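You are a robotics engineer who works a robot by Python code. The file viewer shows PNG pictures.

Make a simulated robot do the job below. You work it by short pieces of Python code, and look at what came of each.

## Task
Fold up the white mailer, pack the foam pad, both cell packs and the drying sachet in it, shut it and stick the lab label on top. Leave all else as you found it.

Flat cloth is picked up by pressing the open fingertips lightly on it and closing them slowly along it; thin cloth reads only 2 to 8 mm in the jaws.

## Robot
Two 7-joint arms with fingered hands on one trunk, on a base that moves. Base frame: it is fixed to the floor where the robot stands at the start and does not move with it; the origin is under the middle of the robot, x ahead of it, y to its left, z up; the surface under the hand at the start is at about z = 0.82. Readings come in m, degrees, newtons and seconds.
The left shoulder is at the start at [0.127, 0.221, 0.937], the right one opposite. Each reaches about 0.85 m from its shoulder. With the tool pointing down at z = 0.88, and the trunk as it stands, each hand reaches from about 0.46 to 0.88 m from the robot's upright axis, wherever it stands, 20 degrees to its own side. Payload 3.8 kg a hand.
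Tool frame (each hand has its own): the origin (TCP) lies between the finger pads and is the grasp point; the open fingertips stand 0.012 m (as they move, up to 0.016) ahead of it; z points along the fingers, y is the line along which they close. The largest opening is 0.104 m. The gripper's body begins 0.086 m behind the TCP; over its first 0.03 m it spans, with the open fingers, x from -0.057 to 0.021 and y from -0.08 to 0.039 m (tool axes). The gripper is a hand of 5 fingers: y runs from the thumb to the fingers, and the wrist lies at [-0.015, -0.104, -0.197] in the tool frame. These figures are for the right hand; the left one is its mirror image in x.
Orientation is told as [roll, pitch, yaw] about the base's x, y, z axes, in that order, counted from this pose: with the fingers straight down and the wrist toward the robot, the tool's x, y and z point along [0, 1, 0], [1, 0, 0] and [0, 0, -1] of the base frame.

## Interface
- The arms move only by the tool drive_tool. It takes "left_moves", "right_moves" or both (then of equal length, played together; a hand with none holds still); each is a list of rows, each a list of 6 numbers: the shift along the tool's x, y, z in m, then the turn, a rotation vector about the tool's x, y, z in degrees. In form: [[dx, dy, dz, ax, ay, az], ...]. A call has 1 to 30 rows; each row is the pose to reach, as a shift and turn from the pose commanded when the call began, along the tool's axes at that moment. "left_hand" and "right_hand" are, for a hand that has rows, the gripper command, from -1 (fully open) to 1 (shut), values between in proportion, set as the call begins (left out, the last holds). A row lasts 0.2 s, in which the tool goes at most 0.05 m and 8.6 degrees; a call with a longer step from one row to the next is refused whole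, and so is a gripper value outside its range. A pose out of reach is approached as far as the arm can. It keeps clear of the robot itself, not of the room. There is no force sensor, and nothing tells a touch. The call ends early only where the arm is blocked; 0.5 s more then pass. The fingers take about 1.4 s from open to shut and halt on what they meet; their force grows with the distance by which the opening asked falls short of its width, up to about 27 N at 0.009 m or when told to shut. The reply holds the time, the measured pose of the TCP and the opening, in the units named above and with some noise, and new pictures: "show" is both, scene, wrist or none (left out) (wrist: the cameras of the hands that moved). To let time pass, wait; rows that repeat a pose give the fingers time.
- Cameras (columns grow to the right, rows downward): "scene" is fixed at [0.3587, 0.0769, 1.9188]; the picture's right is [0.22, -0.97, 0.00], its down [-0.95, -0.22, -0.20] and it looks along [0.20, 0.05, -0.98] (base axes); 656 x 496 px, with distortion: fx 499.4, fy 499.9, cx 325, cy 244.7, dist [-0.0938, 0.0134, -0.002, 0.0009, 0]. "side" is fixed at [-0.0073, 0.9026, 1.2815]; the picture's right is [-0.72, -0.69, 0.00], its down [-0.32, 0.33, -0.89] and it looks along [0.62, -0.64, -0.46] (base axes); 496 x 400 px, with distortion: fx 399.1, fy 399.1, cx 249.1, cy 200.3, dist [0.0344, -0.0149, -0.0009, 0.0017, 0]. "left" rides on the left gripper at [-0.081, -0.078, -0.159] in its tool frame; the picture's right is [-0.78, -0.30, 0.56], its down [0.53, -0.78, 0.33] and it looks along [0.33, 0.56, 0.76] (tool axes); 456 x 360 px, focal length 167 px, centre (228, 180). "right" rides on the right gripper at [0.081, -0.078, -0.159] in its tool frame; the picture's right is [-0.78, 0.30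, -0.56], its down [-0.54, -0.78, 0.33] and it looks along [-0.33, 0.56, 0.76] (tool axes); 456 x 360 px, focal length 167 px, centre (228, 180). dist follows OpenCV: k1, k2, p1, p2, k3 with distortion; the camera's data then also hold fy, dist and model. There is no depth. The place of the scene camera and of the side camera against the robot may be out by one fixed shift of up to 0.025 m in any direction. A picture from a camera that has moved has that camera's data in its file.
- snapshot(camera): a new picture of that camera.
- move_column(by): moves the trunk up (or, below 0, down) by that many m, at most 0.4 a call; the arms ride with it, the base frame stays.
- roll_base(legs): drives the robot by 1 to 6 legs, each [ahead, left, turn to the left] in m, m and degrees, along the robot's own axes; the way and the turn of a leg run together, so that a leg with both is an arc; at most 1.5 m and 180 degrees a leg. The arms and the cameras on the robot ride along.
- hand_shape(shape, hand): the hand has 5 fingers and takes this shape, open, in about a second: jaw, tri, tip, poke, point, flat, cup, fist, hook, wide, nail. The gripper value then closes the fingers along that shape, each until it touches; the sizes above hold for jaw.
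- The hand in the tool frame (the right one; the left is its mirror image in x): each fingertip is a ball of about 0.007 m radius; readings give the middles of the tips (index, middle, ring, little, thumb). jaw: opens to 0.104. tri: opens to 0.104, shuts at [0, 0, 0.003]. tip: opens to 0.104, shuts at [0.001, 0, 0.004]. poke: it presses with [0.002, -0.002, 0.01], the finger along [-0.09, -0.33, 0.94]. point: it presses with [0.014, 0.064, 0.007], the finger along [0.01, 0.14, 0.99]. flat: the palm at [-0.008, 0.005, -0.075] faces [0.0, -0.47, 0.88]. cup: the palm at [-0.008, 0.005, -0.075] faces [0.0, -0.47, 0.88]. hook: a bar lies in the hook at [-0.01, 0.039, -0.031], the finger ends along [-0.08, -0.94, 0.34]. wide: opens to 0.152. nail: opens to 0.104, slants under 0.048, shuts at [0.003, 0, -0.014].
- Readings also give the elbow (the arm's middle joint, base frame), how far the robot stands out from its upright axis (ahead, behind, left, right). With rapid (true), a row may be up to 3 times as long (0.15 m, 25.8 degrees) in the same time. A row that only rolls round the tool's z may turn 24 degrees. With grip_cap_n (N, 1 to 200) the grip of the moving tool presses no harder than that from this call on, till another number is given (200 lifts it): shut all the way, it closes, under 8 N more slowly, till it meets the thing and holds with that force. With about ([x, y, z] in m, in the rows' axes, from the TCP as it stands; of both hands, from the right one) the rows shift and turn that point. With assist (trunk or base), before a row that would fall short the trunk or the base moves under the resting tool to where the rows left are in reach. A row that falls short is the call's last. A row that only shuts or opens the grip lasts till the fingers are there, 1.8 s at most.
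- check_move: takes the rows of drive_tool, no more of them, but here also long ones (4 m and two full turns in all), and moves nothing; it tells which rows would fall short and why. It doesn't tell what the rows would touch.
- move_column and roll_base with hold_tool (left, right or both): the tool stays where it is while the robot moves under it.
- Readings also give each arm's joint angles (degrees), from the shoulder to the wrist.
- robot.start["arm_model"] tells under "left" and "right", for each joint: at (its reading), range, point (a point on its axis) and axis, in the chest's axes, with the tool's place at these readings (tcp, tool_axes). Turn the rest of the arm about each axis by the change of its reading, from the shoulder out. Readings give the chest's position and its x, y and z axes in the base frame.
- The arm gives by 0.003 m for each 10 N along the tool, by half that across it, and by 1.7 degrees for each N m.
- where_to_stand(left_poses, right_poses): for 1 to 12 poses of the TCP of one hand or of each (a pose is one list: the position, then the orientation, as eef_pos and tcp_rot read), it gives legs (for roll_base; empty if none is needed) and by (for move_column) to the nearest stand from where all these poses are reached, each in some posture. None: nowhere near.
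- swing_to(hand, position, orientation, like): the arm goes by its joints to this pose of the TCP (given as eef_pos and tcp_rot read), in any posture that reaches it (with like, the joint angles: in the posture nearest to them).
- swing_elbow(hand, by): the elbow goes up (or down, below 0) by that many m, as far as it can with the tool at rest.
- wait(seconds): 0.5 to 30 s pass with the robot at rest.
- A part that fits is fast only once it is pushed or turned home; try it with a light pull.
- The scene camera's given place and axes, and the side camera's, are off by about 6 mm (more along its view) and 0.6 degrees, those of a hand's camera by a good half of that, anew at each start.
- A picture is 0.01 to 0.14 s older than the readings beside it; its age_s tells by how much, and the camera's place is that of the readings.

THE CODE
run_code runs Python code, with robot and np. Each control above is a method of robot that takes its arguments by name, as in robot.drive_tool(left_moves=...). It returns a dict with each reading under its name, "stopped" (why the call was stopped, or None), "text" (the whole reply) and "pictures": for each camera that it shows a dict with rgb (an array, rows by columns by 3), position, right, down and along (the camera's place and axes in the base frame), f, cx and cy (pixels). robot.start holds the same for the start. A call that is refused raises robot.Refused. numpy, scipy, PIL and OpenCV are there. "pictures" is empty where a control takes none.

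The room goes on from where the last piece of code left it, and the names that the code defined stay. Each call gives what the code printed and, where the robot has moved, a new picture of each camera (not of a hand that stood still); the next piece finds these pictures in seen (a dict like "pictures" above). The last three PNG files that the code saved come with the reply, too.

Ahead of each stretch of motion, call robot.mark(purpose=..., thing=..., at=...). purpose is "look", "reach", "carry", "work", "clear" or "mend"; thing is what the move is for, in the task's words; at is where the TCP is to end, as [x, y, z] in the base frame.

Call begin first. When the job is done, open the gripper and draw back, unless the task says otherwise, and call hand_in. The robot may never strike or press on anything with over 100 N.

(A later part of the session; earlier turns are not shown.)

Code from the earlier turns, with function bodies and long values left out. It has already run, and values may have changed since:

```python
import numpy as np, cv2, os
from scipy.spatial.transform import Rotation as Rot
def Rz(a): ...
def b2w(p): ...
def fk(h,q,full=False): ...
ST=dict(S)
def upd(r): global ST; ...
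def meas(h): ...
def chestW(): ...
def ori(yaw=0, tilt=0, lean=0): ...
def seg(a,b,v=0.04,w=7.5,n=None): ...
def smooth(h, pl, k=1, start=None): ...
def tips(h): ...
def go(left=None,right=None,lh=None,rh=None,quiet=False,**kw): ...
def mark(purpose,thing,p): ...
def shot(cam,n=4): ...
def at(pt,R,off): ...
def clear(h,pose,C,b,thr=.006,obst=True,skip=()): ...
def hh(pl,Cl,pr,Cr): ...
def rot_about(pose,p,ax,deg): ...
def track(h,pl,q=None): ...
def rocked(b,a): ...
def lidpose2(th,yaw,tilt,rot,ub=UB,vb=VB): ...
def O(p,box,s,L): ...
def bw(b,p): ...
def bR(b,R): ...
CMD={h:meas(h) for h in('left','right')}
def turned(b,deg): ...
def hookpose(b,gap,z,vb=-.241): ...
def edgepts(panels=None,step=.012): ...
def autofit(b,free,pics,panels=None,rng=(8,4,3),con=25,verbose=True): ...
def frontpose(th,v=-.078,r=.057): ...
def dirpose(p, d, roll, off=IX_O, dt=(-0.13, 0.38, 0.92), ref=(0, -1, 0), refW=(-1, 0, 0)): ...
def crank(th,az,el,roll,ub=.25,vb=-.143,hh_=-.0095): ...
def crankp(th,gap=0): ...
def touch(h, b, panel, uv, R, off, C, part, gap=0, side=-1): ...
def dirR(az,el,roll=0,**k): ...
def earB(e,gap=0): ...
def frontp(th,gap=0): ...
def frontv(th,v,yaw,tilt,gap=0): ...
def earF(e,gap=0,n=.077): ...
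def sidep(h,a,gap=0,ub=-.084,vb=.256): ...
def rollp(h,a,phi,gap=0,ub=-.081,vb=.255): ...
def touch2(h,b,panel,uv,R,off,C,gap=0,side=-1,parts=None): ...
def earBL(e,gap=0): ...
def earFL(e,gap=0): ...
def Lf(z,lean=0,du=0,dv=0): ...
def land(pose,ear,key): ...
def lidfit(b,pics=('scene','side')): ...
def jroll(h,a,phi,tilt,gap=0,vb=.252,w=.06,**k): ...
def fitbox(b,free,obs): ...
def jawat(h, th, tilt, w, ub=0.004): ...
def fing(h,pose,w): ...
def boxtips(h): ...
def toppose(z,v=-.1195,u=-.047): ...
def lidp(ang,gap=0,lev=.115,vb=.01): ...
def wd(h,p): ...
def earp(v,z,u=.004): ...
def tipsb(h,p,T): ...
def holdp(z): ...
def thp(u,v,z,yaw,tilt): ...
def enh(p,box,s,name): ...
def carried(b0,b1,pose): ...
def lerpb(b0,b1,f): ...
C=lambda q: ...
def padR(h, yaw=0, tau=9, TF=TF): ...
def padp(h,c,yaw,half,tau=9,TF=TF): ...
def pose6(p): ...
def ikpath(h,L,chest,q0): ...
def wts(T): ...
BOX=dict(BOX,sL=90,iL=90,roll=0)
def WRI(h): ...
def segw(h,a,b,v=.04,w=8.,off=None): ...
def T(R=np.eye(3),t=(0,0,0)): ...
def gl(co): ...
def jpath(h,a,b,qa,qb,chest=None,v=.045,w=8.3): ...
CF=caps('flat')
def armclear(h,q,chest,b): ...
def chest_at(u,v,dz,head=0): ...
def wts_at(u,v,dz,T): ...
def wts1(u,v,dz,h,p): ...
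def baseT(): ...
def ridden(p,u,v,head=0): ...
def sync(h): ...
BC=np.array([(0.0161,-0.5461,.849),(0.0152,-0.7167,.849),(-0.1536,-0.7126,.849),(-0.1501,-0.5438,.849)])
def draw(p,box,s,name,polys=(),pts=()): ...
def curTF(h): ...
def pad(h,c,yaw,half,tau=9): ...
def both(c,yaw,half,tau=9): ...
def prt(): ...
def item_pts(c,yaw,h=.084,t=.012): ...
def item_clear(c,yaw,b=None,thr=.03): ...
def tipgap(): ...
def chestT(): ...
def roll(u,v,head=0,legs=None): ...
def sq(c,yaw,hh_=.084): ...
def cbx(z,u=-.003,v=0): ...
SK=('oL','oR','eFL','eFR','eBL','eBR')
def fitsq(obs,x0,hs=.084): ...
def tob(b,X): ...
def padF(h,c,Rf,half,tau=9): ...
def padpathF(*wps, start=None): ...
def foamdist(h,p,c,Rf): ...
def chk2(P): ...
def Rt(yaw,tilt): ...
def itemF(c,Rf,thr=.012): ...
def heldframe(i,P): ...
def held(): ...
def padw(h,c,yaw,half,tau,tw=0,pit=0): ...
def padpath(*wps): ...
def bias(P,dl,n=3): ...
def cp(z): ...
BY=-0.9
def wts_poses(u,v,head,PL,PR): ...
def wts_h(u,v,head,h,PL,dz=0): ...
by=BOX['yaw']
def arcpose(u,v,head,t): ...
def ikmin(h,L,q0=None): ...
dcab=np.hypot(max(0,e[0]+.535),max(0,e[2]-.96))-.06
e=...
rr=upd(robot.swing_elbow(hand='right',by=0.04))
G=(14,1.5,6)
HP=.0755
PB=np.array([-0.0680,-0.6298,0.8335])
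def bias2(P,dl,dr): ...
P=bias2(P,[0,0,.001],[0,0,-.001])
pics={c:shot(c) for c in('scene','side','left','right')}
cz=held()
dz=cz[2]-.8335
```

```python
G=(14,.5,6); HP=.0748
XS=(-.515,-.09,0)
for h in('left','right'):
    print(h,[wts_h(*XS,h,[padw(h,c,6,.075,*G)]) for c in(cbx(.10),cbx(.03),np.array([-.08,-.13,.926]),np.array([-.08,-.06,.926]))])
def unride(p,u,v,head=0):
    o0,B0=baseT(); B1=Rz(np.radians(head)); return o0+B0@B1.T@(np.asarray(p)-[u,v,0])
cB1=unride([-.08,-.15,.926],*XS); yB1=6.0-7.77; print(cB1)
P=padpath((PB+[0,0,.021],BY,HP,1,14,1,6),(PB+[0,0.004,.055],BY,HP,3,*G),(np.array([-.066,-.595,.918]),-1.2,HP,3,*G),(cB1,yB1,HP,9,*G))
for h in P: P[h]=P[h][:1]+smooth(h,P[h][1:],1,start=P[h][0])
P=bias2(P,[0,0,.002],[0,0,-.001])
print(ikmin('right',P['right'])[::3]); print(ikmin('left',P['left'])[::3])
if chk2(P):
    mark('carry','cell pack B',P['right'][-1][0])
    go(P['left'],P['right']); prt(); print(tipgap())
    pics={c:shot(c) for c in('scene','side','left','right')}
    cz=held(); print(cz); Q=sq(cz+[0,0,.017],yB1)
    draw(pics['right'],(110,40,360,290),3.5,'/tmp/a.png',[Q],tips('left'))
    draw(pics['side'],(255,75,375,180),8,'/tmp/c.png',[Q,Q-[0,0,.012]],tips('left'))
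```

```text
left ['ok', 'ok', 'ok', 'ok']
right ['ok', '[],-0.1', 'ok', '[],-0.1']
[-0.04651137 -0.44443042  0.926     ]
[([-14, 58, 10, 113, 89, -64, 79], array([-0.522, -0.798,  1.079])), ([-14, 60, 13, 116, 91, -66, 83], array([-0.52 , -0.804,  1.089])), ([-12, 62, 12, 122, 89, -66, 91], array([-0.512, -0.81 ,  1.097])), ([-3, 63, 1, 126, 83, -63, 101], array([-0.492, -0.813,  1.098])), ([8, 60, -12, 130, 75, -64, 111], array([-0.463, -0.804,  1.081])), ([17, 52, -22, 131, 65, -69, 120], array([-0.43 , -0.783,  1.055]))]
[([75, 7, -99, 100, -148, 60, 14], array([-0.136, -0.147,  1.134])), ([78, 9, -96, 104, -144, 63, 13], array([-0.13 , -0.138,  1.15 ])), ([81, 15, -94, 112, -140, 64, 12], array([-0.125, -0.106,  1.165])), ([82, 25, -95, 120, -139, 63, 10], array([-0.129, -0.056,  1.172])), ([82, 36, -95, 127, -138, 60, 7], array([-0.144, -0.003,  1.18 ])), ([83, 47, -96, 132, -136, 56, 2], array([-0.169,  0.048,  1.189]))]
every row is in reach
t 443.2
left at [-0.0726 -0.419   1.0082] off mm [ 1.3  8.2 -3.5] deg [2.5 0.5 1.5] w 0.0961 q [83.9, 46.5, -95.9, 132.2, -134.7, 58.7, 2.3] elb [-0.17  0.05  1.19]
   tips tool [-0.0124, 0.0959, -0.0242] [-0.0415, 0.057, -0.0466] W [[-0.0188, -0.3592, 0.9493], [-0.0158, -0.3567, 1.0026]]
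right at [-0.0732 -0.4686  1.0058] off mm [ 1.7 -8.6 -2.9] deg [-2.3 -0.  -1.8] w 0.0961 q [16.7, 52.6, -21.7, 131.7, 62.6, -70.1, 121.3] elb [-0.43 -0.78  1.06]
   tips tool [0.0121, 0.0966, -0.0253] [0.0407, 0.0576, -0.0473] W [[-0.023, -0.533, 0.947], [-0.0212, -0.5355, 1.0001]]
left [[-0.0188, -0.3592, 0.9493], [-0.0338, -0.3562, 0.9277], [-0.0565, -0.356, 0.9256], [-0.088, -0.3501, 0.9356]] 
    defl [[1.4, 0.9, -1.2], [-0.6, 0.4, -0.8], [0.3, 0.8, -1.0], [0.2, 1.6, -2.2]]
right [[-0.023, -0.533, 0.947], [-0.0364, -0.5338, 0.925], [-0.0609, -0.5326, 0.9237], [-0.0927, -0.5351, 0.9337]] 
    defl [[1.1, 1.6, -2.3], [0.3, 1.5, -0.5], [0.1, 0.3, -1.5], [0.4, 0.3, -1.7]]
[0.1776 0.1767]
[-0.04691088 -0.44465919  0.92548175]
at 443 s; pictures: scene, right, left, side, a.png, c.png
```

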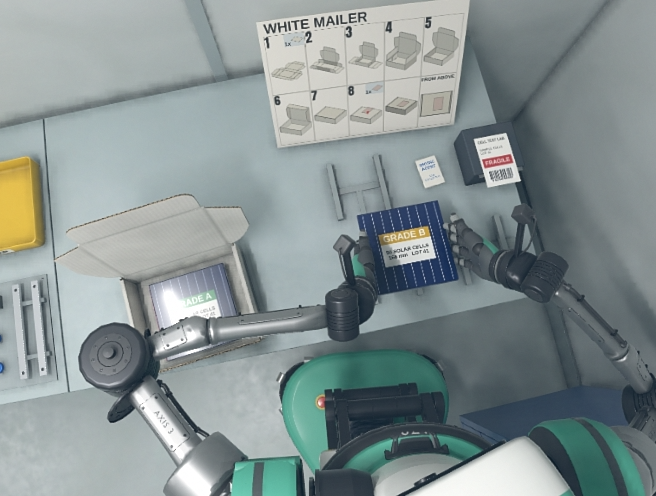

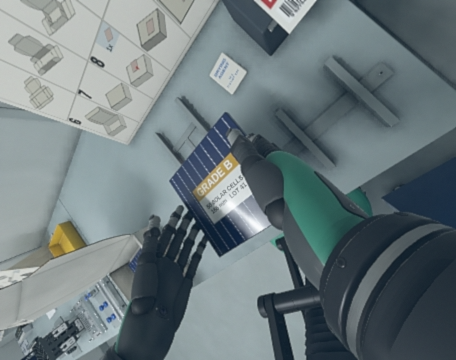

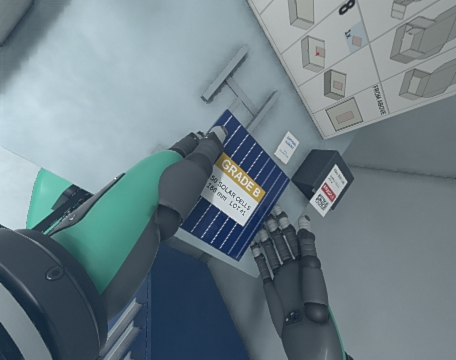

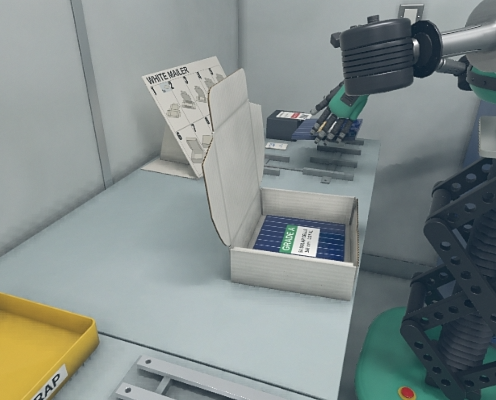

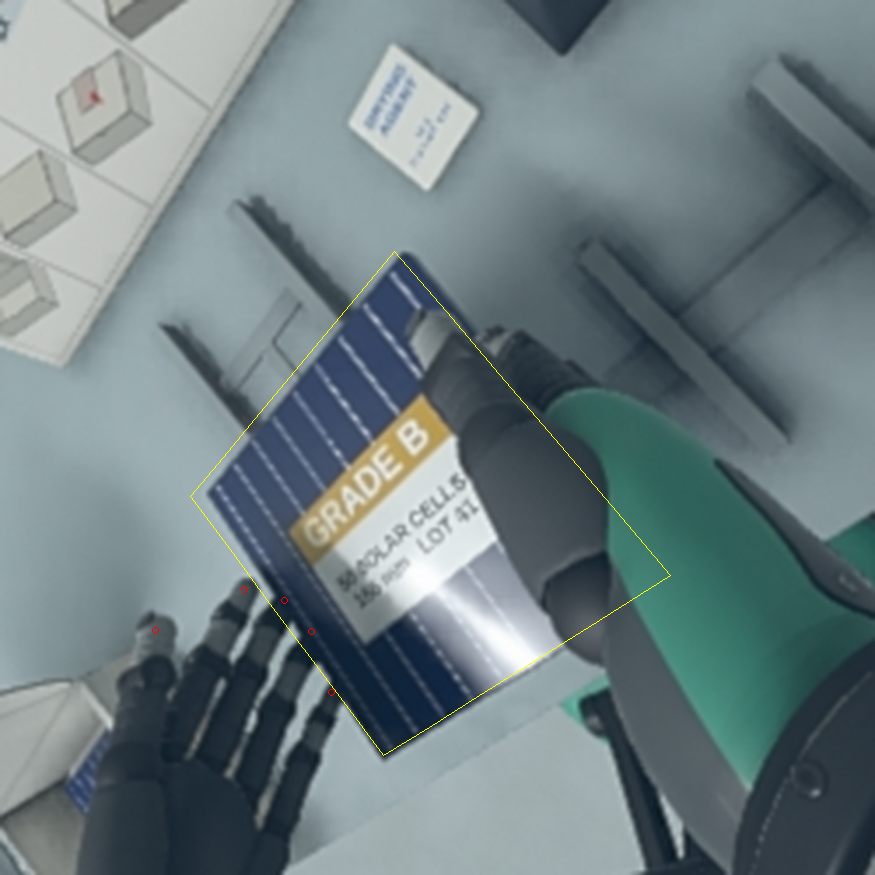

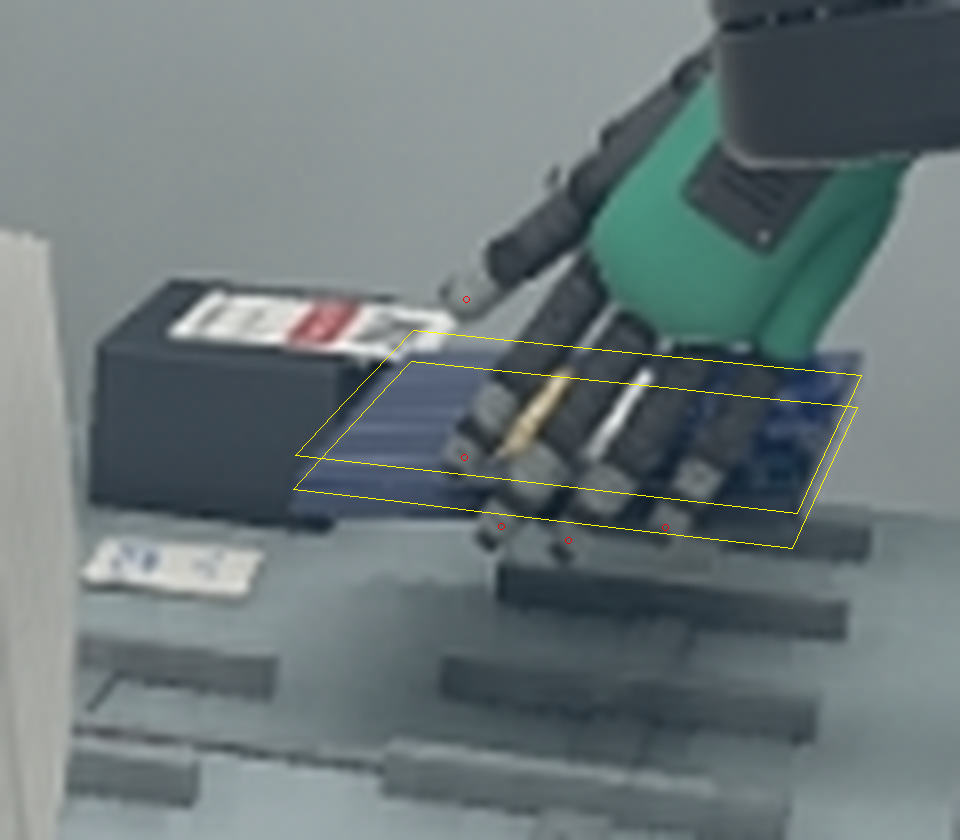

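```python
XS=(-.515,-.07,0)
for t in np.linspace(0,1,7):
    f=arcpose(*XS,t); c,Rr_=f((cz+[0,0,.008],Rz(np.radians(yB1)))); yw=np.degrees(np.arctan2(Rr_[1,0],Rr_[0,0]))
    print(c.round(3),round(yw,1),item_clear(c,yw,thr=.04),[clear(h,f(meas(h)),CF,BOX,thr=.025,obst=False,skip=SK) for h in('left','right')],f((b2w(ST['right_elbow']),np.eye(3)))[0].round(2))
mark('carry','cell pack B',ridden(CMD['right'],*XS)[0])
rr=roll(*XS); prt(); print(tipgap())
S_={h:sync(h) for h in('left','right')}
pics={c:shot(c) for c in('scene','side','left','right')}
cz=held(); print(cz); Q=sq(cz+[0,0,.017],6)
rim=[bw(BOX,np.array(x)) for x in[(.1015,.1165,.07),(.1015,-.1165,.07),(-.105,-.1165,.07),(-.105,.1165,.07)]]
QA=sq(cbx(.024,-.005,.003),5.6)
draw(pics['scene'],(110,220,340,390),4.6,'/tmp/a.png',[Q,QA])
draw(pics['side'],(215,130,385,300),5.5,'/tmp/b.png',[Q,QA],tips('left'))
draw(pics['left'],(40,0,320,280),3.6,'/tmp/c.png',[Q,QA],tips('right'))
```

```text
[-0.047 -0.445  0.933] -1.8 {} [{}, {}] [-0.43 -0.78  1.06]
[-0.05  -0.392  0.933] -0.5 {} [{}, {}] [-0.42 -0.74  1.06]
[-0.053 -0.339  0.933] 0.8 {} [{}, {}] [-0.42 -0.69  1.06]
[-0.058 -0.287  0.933] 2.1 {} [{}, {}] [-0.42 -0.65  1.06]
[-0.065 -0.235  0.933] 3.4 {'dR': 35} [{}, {}] [-0.42 -0.6   1.06]
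[-0.072 -0.182  0.933] 4.7 {'F': 37, 'dR': 38, 'sR': 34, 'iR': 35} [{}, {}] [-0.41 -0.56  1.06]
[-0.08  -0.13   0.933] 5.9 {'F': 37, 'sR': 34, 'iR': 35} [{}, {}] [-0.41 -0.51  1.06]
stopped None stand [-0.5125 -0.0723  0.    ] -0.13 t 446.2
left at [-0.1112 -0.1075  1.0073] off mm [ 0.2  9.5 -4.4] deg [2.6 0.9 1.6] w 0.0961 q [83.9, 46.5, -95.9, 132.2, -134.7, 58.9, 2.4] elb [-0.26  0.34  1.2 ]
   tips tool [-0.0124, 0.0959, -0.0242] [-0.0415, 0.057, -0.0466] W [[-0.066, -0.0408, 0.9485], [-0.0633, -0.0381, 1.0019]]
right at [-0.1024 -0.1566  1.0056] off mm [ 5.7 -7.  -3.1] deg [-2.4 -0.2 -1.7] w 0.0002 q [16.8, 52.5, -21.9, 131.7, 62.3, -70.3, 121.5] elb [-0.41 -0.52  1.06]
   tips tool [0.0121, 0.0966, -0.0253] [0.0407, 0.0576, -0.0473] W [[-0.0441, -0.2138, 0.9469], [-0.0419, -0.2159, 0.9999]]
left [[-0.066, -0.0408, 0.9485], [-0.0813, -0.0398, 0.927], [-0.1043, -0.0426, 0.9254], [-0.1358, -0.041, 0.935]] 
    defl [[1.4, 0.9, -1.2], [-0.6, 0.4, -0.8], [0.1, 0.2, -1.3], [0.2, 1.6, -2.2]]
right [[-0.0441, -0.2138, 0.9469], [-0.0583, -0.2143, 0.9255], [-0.082, -0.2187, 0.9222], [-0.1133, -0.2251, 0.9333]] 
    defl [[1.1, 1.6, -2.3], [0.1, -0.3, 1.2], [-0.9, 1.3, -1.1], [-0.2, 0.3, -1.4]]
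[0.176  0.1776]
left n 35 res 0.0014 dp [-0.1  1.9  0.1] dR [ 0.29  0.08 -0.04]
right n 35 res 0.0011 dp [ 1.5  2.1 -0.5] dR [-0.41 -0.38 -0.24]
[-0.08148589 -0.12882485  0.92500915]
at 446 s; pictures: scene, right, left, side, a.png, b.png, c.png
```

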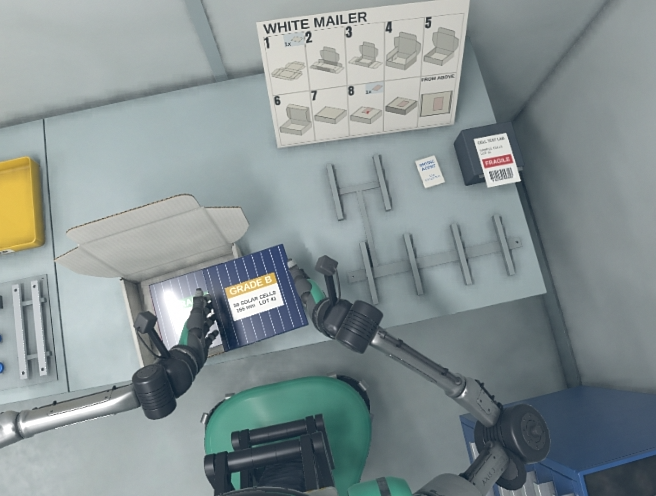

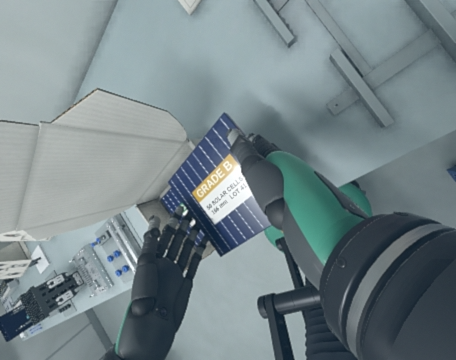

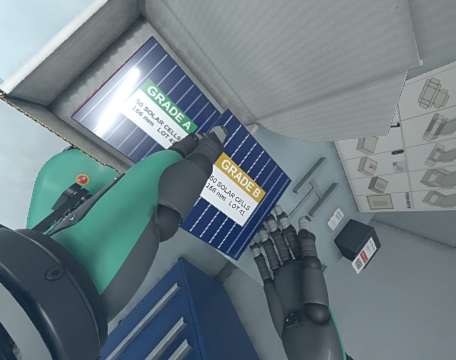

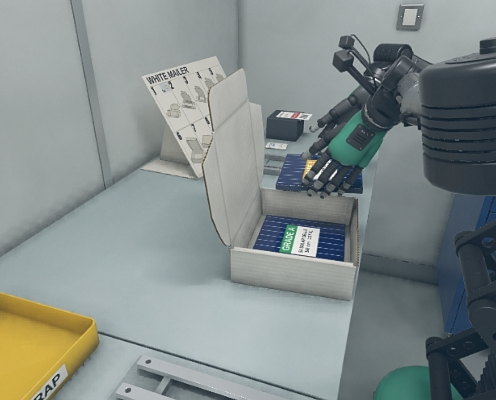

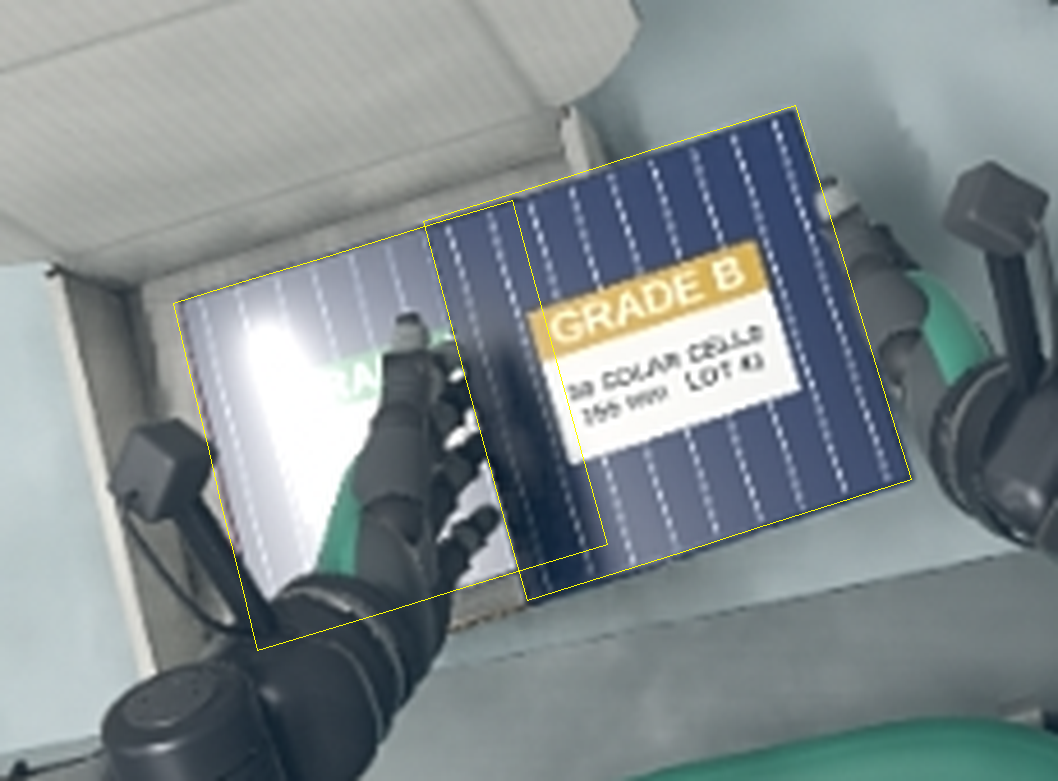

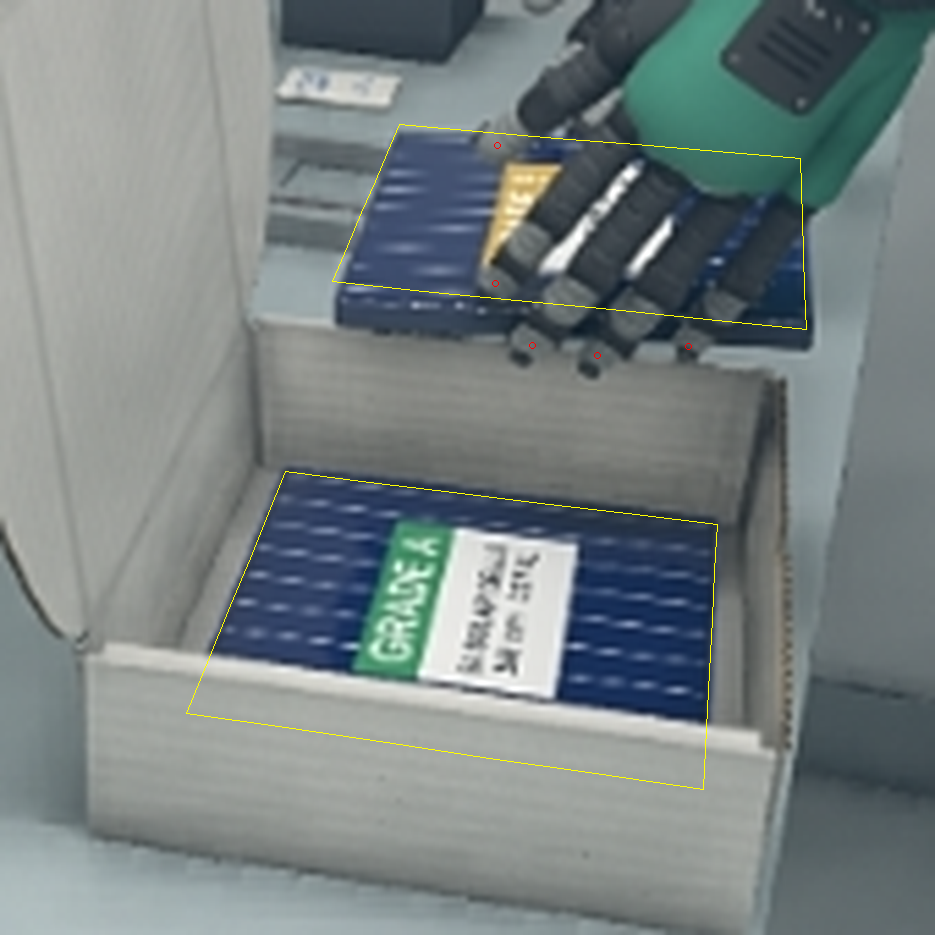

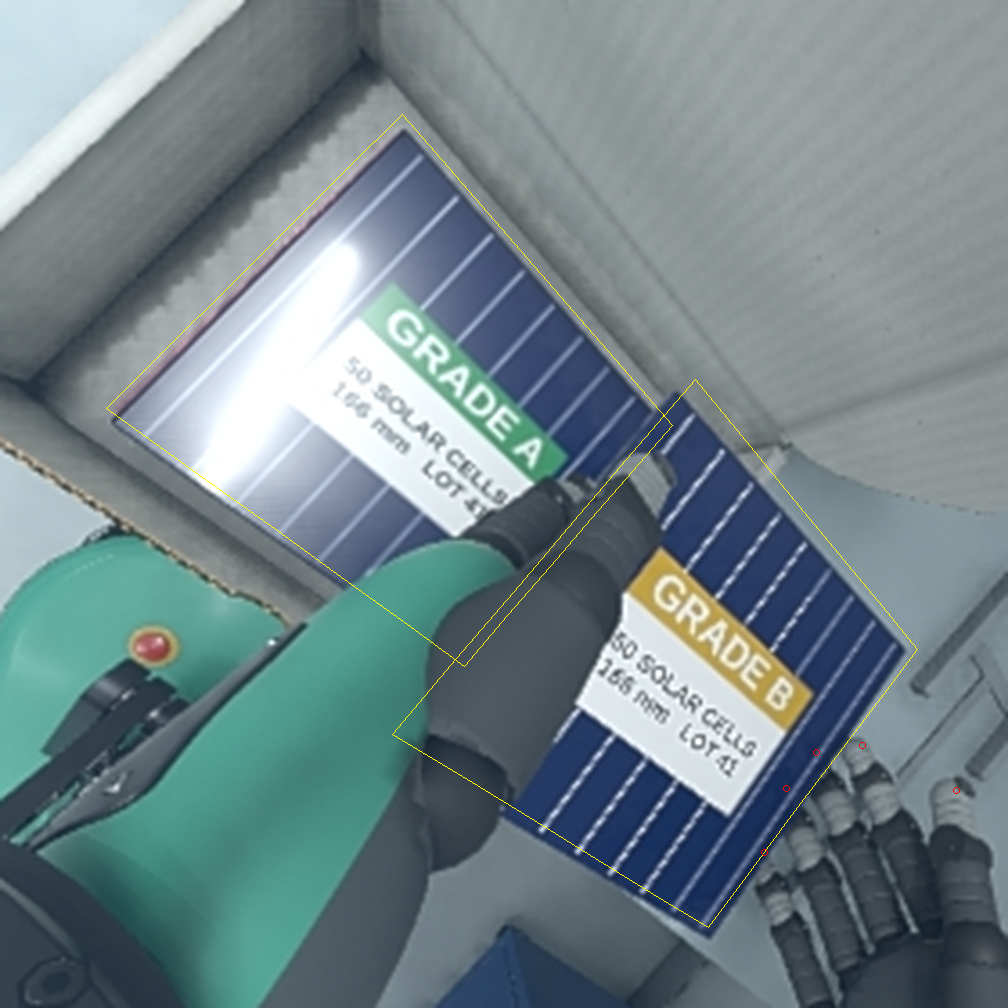

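```python
dm=np.mean([S_[h][0]-CMD[h][0] for h in S_],0)
for h in S_: CMD[h]=(CMD[h][0]+dm,CMD[h][1])
yb=6.0
def cp(z): return cbx(z,-.0035,.002)
P=padpath((cbx(.104,-.012,-.13),yb,HP,1,*G),(cbx(.10,-.006,.002),yb,HP,7,*G),(cp(.06),yb,HP,3,*G),(cp(.040),yb,HP,2,13.5,.5,6),(cp(.0325),yb,HP,2,13,.5,6))
for h in P: P[h]=P[h][:4]+smooth(h,P[h][4:11],1,start=P[h][3])+P[h][11:]
P=bias2(P,[0,0,.0015],[0,0,0])
for z,tau,pit in((.06,14,6),(.0325,13,6)):
    print([clear(h,padw(h,cp(z),yb,.088,tau-2.4,2.1,pit),CF,BOX,thr=.015,obst=False,skip=SK+('sL','sR')) for h in P])
R1=padpath((cp(.029),yb,.082,3,11.5,.5,5),(cp(.0255),yb,.089,5,9,.5,4),(cbx(.0225,-.003,.001),yb,.097,6,4,2,3),(cbx(.0225,-.003,0),yb,.1025,4,.5,5,2))
if chk2({h:P[h]+R1[h][2::3] for h in P}):
    mark('carry','cell pack B',P['right'][-1][0])
    go(P['left'],P['right']); prt(); print(tipgap())
    print(boxtips('left')[:4].tolist()); print(boxtips('right')[:4].tolist())
    pics={c:shot(c) for c in('scene','side','left','right')}
    cz=held(); Q=sq(cz+[0,0,.016],yb)
    draw(pics['side'],(215,150,385,300),5.5,'/tmp/a.png',[Q,QA],tips('left'))
    draw(pics['right'],(100,40,330,290),3.8,'/tmp/b.png',[Q,QA],tips('left'))
    draw(pics['left'],(120,40,370,290),3.8,'/tmp/c.png',[Q,QA],tips('right'))
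```

```text
[{'finger/iL': 14}, {}]
[{'finger/iL': 8}, {'finger/iR': 12}]
every row is in reach
t 449.8
left at [-0.1044  0.0369  0.9336] off mm [-0.7  9.9 -4.6] deg [2.3 1.3 1.5] w 0.0961 q [76.8, 73.1, -102.3, 131.4, -133.8, 38.0, -19.5] elb [-0.38  0.42  1.2 ]
   tips tool [-0.0124, 0.0959, -0.0242] [-0.0415, 0.057, -0.0466] W [[-0.0599, 0.1043, 0.8752], [-0.0567, 0.1065, 0.9285]]
right at [-0.0961 -0.0119  0.932 ] off mm [ 4.5 -9.2 -4.7] deg [-2.4 -0.2 -1.5] w 0.096 q [26.3, 28.6, -47.3, 118.5, 35.4, -70.6, 130.6] elb [-0.37 -0.41  0.99]
   tips tool [0.0121, 0.0966, -0.0253] [0.0407, 0.0576, -0.0473] W [[-0.0376, -0.0698, 0.8743], [-0.0353, -0.071, 0.9274]]
left [[-0.0599, 0.1043, 0.8752], [-0.0755, 0.1036, 0.8549], [-0.0987, 0.1002, 0.8529], [-0.1299, 0.1042, 0.8623]] 
    defl [[1.4, 0.9, -1.2], [-0.1, -1.5, 0.5], [0.1, -1.5, 0.7], [0.2, 1.6, -2.2]]
right [[-0.0376, -0.0698, 0.8743], [-0.0512, -0.0718, 0.8534], [-0.0745, -0.0768, 0.8504], [-0.1063, -0.082, 0.8607]] 
    defl [[1.1, 1.6, -2.3], [0.6, 0.0, 0.1], [0.1, 1.8, -2.7], [0.0, 0.8, -1.6]]
[0.177  0.1787]
[[0.0206, 0.0891, 0.0537], [0.0051, 0.0901, 0.0334], [-0.0183, 0.0892, 0.0314], [-0.0489, 0.0965, 0.0408]]
[[0.0242, -0.0864, 0.0528], [0.0104, -0.0869, 0.0319], [-0.0132, -0.0894, 0.0289], [-0.0454, -0.0911, 0.0392]]
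at 450 s; pictures: scene, right, left, side, a.png, b.png, c.png
```

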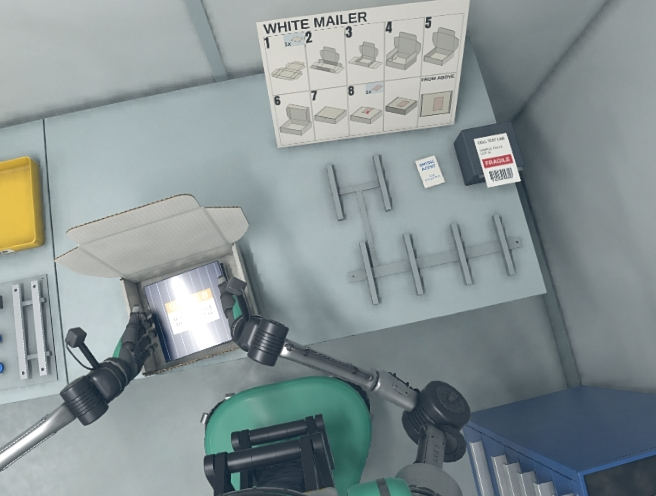

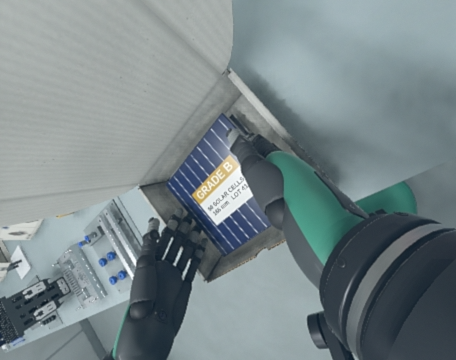

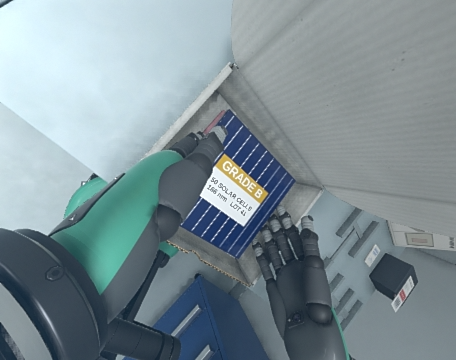

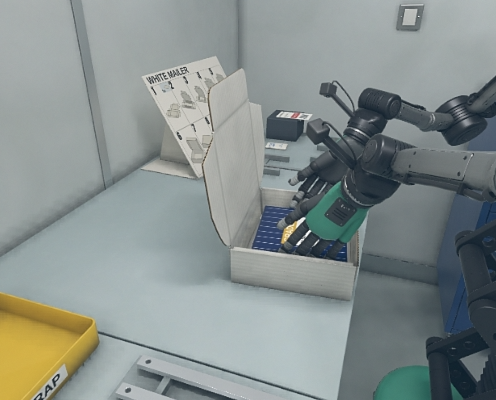

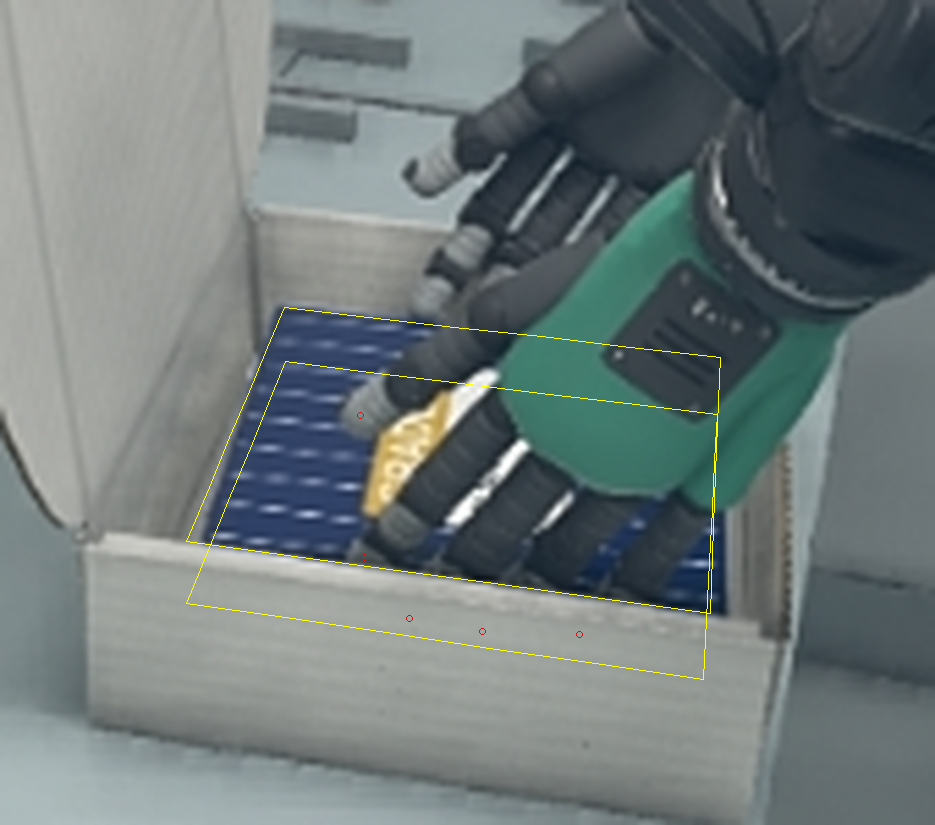

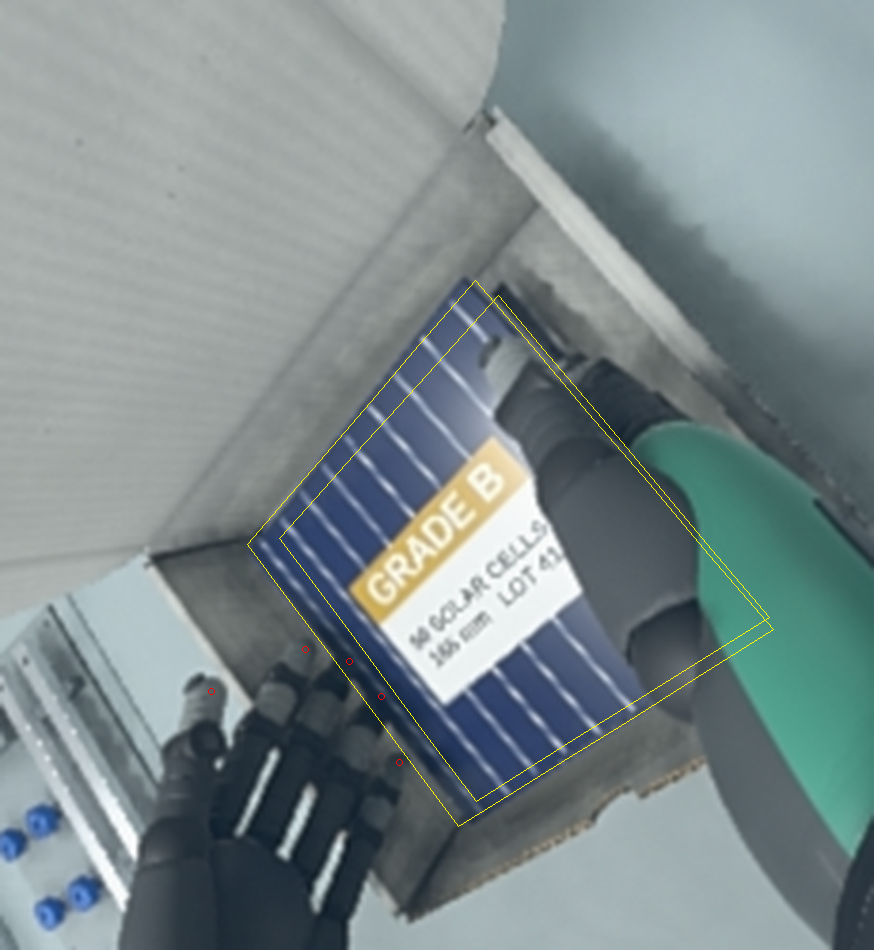

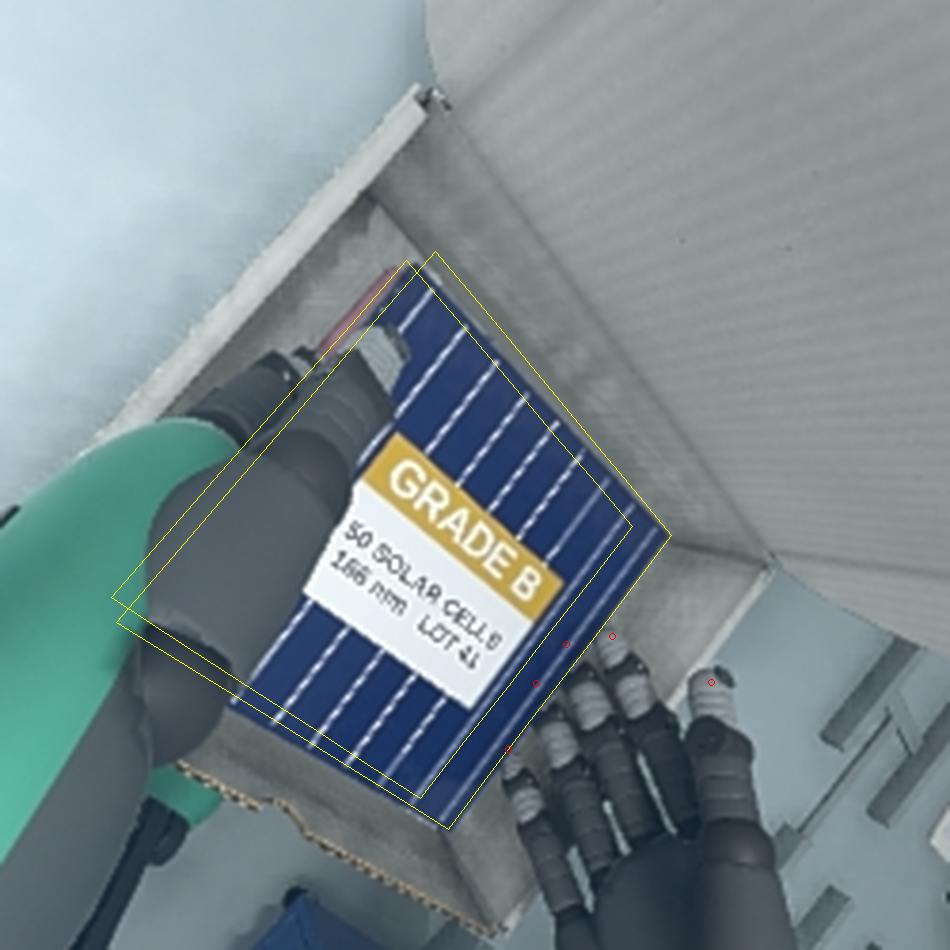

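```python
R1=padpath((cbx(.0285,-.003,.0035),yb,.082,3,11.5,.5,5),(cbx(.0245,-.003,.003),yb,.089,5,9,.5,4),(cbx(.021,-.003,.002),yb,.097,6,4,2,3),(cbx(.021,-.003,0),yb,.1025,4,.5,5,2))
print([clear(h,R1[h][-1],CF,BOX,thr=.012,obst=False,skip=SK) for h in R1])
go(R1['left'],R1['right']); prt(); print(tipgap())
print(boxtips('left')[:4].tolist()); print(boxtips('right')[:4].tolist())
pics={c:shot(c) for c in('scene','side','left','right')}
QB=sq(cbx(.036,-.004,.003),5.8)
draw(pics['side'],(215,150,385,300),5,'/tmp/a.png',[QB],tips('left'))
draw(pics['right'],(100,40,330,290),3.3,'/tmp/b.png',[QB],tips('left'))
```

```text
[{'finger/sL': 7, 'finger/iL': 4}, {'finger/sR': 7, 'finger/iR': 4}]
t 453.9
left at [-0.092   0.0369  0.9124] off mm [-0.5  1.3  0.4] deg [ 0.1  0.4 -0.1] w 0.0961 q [78.2, 64.7, -101.4, 128.0, -131.7, 52.8, -15.9] elb [-0.34  0.4   1.19]
   tips tool [-0.0124, 0.0959, -0.0242] [-0.0415, 0.057, -0.0466] W [[-0.057, 0.116, 0.8628], [-0.049, 0.1096, 0.9153]]
right at [-0.0852 -0.0097  0.9115] off mm [ 1.2  2.9 -0.5] deg [ 0.2 -0.1 -0.2] w 0.096 q [31.5, 23.0, -51.3, 113.4, 30.0, -82.3, 135.3] elb [-0.34 -0.38  1.  ]
   tips tool [0.0107, 0.0963, -0.0251] [0.0407, 0.0576, -0.0473] W [[-0.0359, -0.0809, 0.8613], [-0.0289, -0.0732, 0.9141]]
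left [[-0.057, 0.116, 0.8628], [-0.0737, 0.1185, 0.8436], [-0.0988, 0.1155, 0.8432], [-0.1277, 0.1129, 0.8558]] 
    defl [[1.4, 0.9, -1.2], [0.3, -0.3, 0.1], [-1.2, -0.1, -1.7], [0.2, 1.6, -2.2]]
right [[-0.0359, -0.0809, 0.8613], [-0.0496, -0.0816, 0.843], [-0.0738, -0.0862, 0.8402], [-0.1045, -0.0895, 0.8543]] 
    defl [[-0.3, 1.3, -2.1], [1.6, -2.5, 2.9], [-0.4, 1.0, 0.4], [0.3, 0.6, -1.1]]
[0.2015 0.2033]
[[0.0247, 0.1004, 0.0413], [0.0085, 0.1047, 0.0221], [-0.0168, 0.1044, 0.0217], [-0.0459, 0.1049, 0.0343]]
[[0.0247, -0.0975, 0.0398], [0.011, -0.0968, 0.0215], [-0.0135, -0.0988, 0.0187], [-0.0444, -0.0987, 0.0328]]
at 454 s; pictures: scene, right, left, side, a.png, b.png
```

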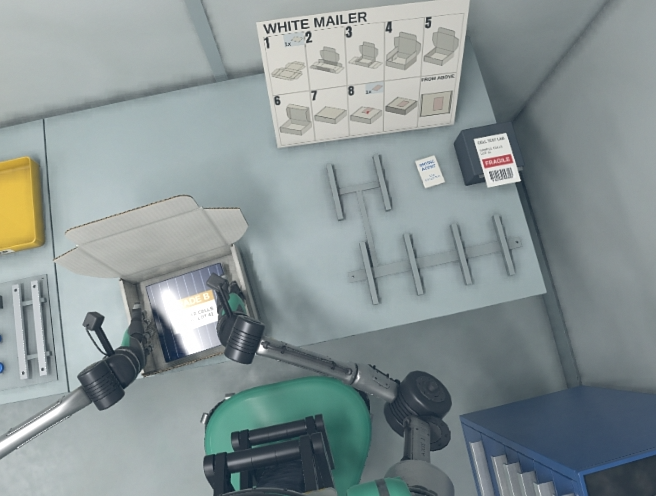

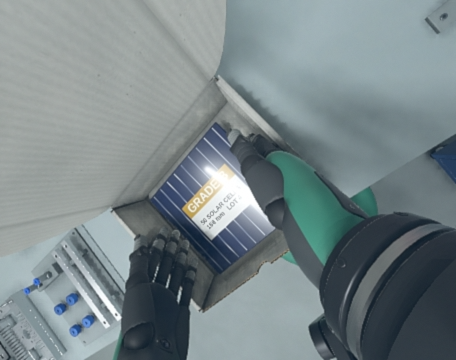

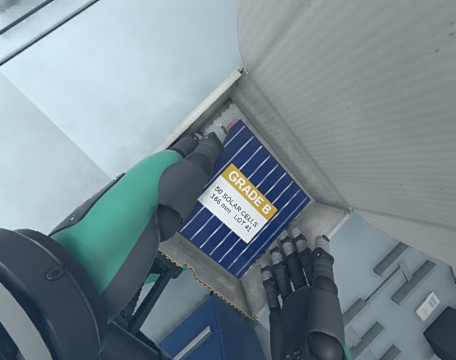

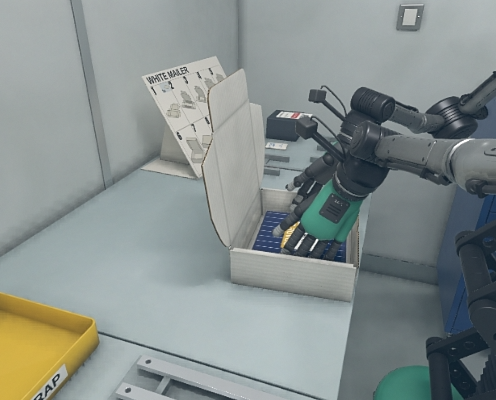

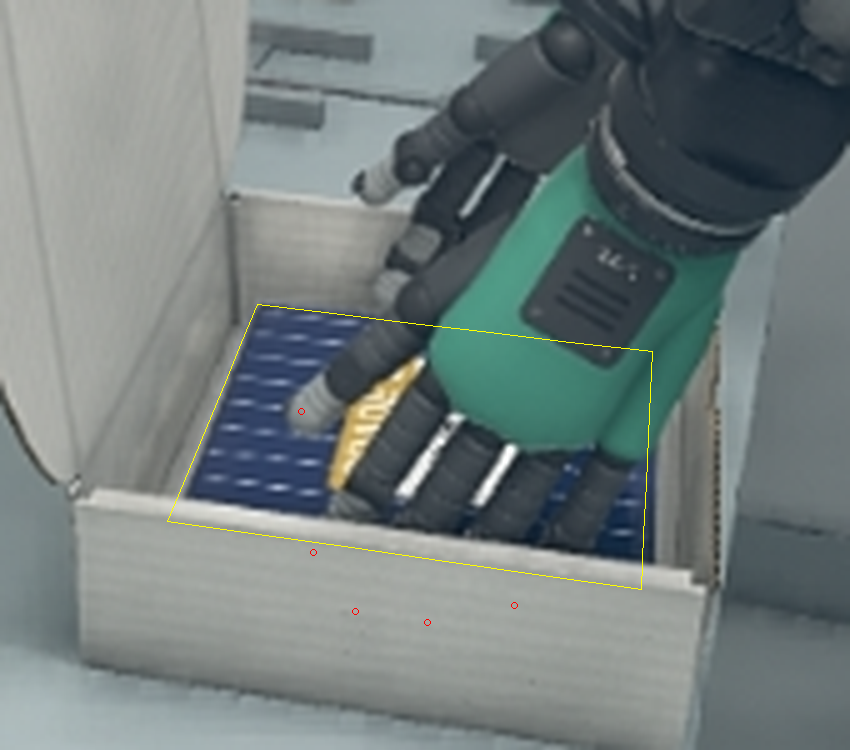

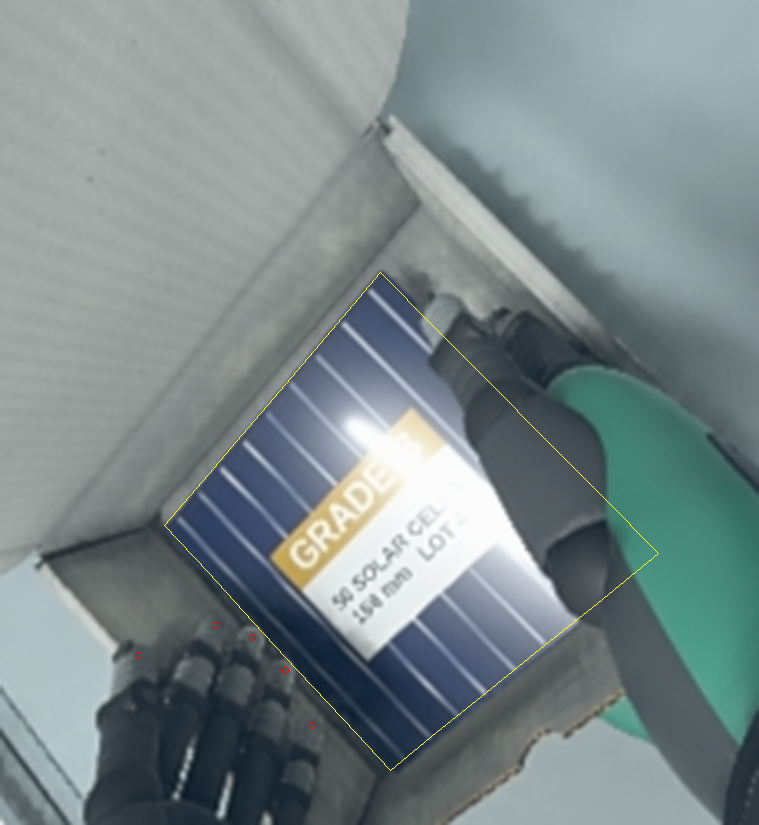

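```python
SC=np.array([(0.1686,-0.5339,.826),(0.1711,-0.5828,.826),(0.1024,-0.5898,.826),(0.0976,-0.5408,.826)]); SA=SC.mean(0); print(SA)
SY=np.degrees(np.arctan2(*(SC[0]+SC[1]-SC[2]-SC[3])[[1,0]])); print(SY)
SS=(-.45,-.24,0)
print(wts_h(*SS,'right',[(SA+[0,0,.006],ori(SY)),(SA+[0,0,.1],ori(SY))]))
CS=(-.60,.01,0)
print(wts_h(*CS,'right',[(cbx(.05,-.01,-.02),ori(by)),(cbx(.12,-.01,-.02),ori(by))]))
P=padpath((cbx(.06),by,.101,2,0,5,2),(cbx(.105),by,.101,2,3,3,2))
parkL=padw('left',np.array([-.088,.045,.94]),by,.103,6,0,0)
hov=(unride(SA+[-.04,.01,.105],*SS),ori(SY))
P['left']+=seg(P['left'][-1],parkL,n=3)
mid=at(P['right'][-1][0]+[0.0,-.06,.015],P['right'][-1][1],[0,0,0])
P['right']+=seg(P['right'][-1],mid,n=2); P['right']+=seg(mid,hov,.04,8)
P['right']=P['right'][:3]+smooth('right',P['right'][3:],1,start=P['right'][2])
n=len(P['right']); P['left']+=[P['left'][-1]]*(n-len(P['left'])); print(n)
for i in range(n): print(i,[clear(h,P[h][i],CF,BOX,thr=.015,obst=False,skip=SK) for h in P],hh(P['left'][i],CF,P['right'][i],CF))
print(ikmin('right',P['right'])[::3]); chk2(P)
```

```text
[ 0.134925 -0.561825  0.826   ]
5.682166571216847
[],-0.1
ok
18
0 [{'finger/sL': 7, 'finger/iL': 5}, {'finger/sR': 7, 'finger/iR': 5}] (112, 'wrist', 'wrist')
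1 [{'finger/sL': 7, 'finger/iL': 6}, {'finger/sR': 7, 'finger/iR': 5}] (109, 'wrist', 'wrist')
2 [{'finger/sL': 11, 'finger/iL': 10}, {'finger/sR': 10, 'finger/iR': 10}] (120, 'wrist', 'wrist')
3 [{}, {}] (138, 'wrist', 'wrist')
4 [{}, {}] (177, 'wrist', 'wrist')
5 [{}, {}] (221, 'wrist', 'wrist')
6 [{}, {}] (262, 'wrist', 'wrist')
7 [{}, {}] (285, 'thenar', 'thenar')
8 [{}, {}] (305, 'thenar', 'thenar')
9 [{}, {}] (321, 'thenar', 'cam')
10 [{}, {}] (330, 'thenar', 'cam')
11 [{}, {}] (338, 'thenar', 'cam')
12 [{}, {}] (347, 'thenar', 'cam')
13 [{}, {}] (357, 'thenar', 'cam')
14 [{}, {}] (367, 'thenar', 'cam')
15 [{}, {}] (380, 'thenar', 'cam')
16 [{}, {}] (395, 'thenar', 'cam')
17 [{}, {}] (413, 'thenar', 'cam')
[([33, 23, -50, 115, 31, -86, 136], array([-0.333, -0.382,  1.002])), ([37, 23, -45, 120, 39, -92, 135], array([-0.318, -0.387,  1.015])), ([36, 35, -36, 124, 49, -92, 122], array([-0.334, -0.442,  1.036])), ([39, 44, -36, 118, 52, -87, 95], array([-0.341, -0.482,  1.067])), ([40, 52, -38, 111, 52, -79, 69], array([-0.352, -0.508,  1.092])), ([41, 57, -40, 105, 52, -68, 43], array([-0.365, -0.526,  1.11 ]))]
every row is in reach
at 454 s; pictures: scene, side
```

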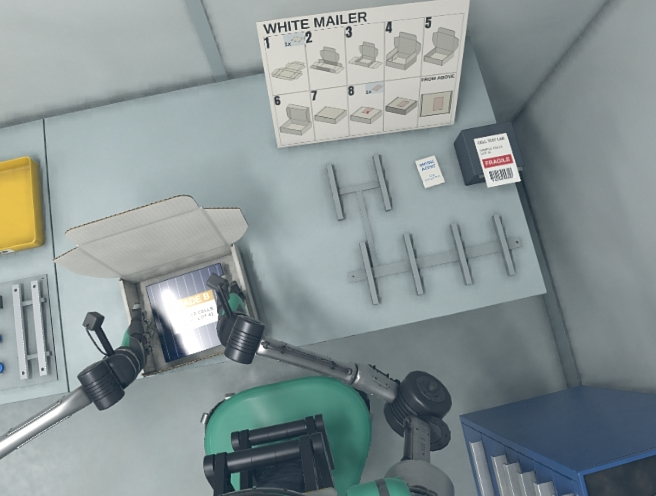

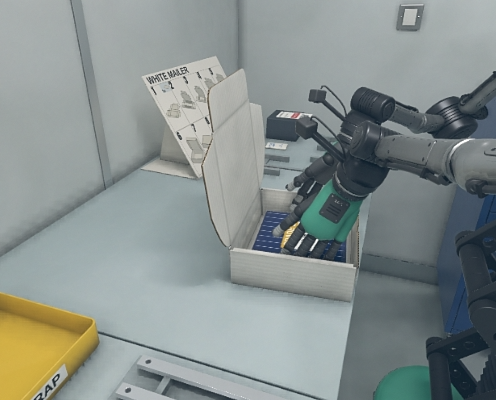

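```python
for s in[(-.43,-.26,0),(-.43,-.28,0),(-.42,-.26,0)]:
    print(s,wts_h(*s,'right',[(SA+[0,0,.006],ori(SY)),(SA+[0,0,.1],ori(SY))]))
SS=(-.43,-.27,0)
hov=(unride(SA+[-.04,.01,.105],*SS),ori(SY))
Pr=P['right'][:4]; mid=(Pr[-1][0]+[0.0,-.06,.015],Pr[-1][1])
Pr=Pr+seg(Pr[-1],mid,n=2)+seg(mid,hov,.04,8); Pr=Pr[:3]+smooth('right',Pr[3:],1,start=Pr[2]); P['right']=Pr
P['left']=(P['left']+[P['left'][-1]]*5)[:len(Pr)]
print([clear('right',p,CF,BOX,thr=.015,obst=False,skip=SK) for p in Pr[3:]])
o0=baseT()[0]; D=np.array([SS[0],SS[1],0])-o0
for t in np.linspace(0,1,5): print(clear('left',(P['left'][-1][0]+D*t,P['left'][-1][1]),CF,BOX,thr=.04,obst=False,skip=SK))
if chk2(P):
    mark('clear','cell pack B',P['right'][-1][0])
    go(P['left'],P['right'])
    mark('reach','drying sachet',SA+[0,0,.006])
    rr=upd(robot.hand_shape(shape='tri',hand='right')); print(ST['right_fingertips'],ST['right_width'])
```

```text
(-0.43, -0.26, 0) ok
(-0.43, -0.28, 0) ok
(-0.42, -0.26, 0) ok
[{}, {}, {}, {}, {}, {}, {}, {}, {}, {}, {}, {}, {}, {}, {}]
{'finger/sL': 40}
{}
{}
{}
{'thumb/lid': 26, 'finger/lid': 29}
every row is in reach
t 458.3
left at [-0.1116  0.0758  1.0175] off mm [-0.6 -0.3  0.2] deg [ 0.3  0.3 -0.2] w 0.0961 q [88.7, 82.0, -94.0, 135.4, -102.6, 53.6, -39.7] elb [-0.42  0.44  1.23]
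   tips tool [-0.0124, 0.0959, -0.0242] [-0.0415, 0.057, -0.0466] W [[-0.071, 0.1464, 0.96], [-0.0624, 0.1444, 1.0127]]
right at [ 0.013  -0.3558  0.9311] off mm [-0.4 -3.5  0.1] deg [-0.3 -0.1 -0.3] w 0.096 q [38.9, 61.4, -41.9, 106.4, 47.9, -61.7, 32.4] elb [-0.38 -0.54  1.12]
   tips tool [0.0107, 0.0963, -0.0251] [0.0407, 0.0576, -0.0473] W [[0.1078, -0.3359, 0.9563], [0.0664, -0.3096, 0.9783]]
[[0.0092, 0.0605, 0.0022], [-0.0088, 0.0618, 0.0043], [-0.0246, -0.0077, -0.0495], [-0.0364, -0.0074, -0.0574], [0.0111, -0.0518, 0.0041]] 0.1
at 459 s; pictures: scene, right, left, side
```

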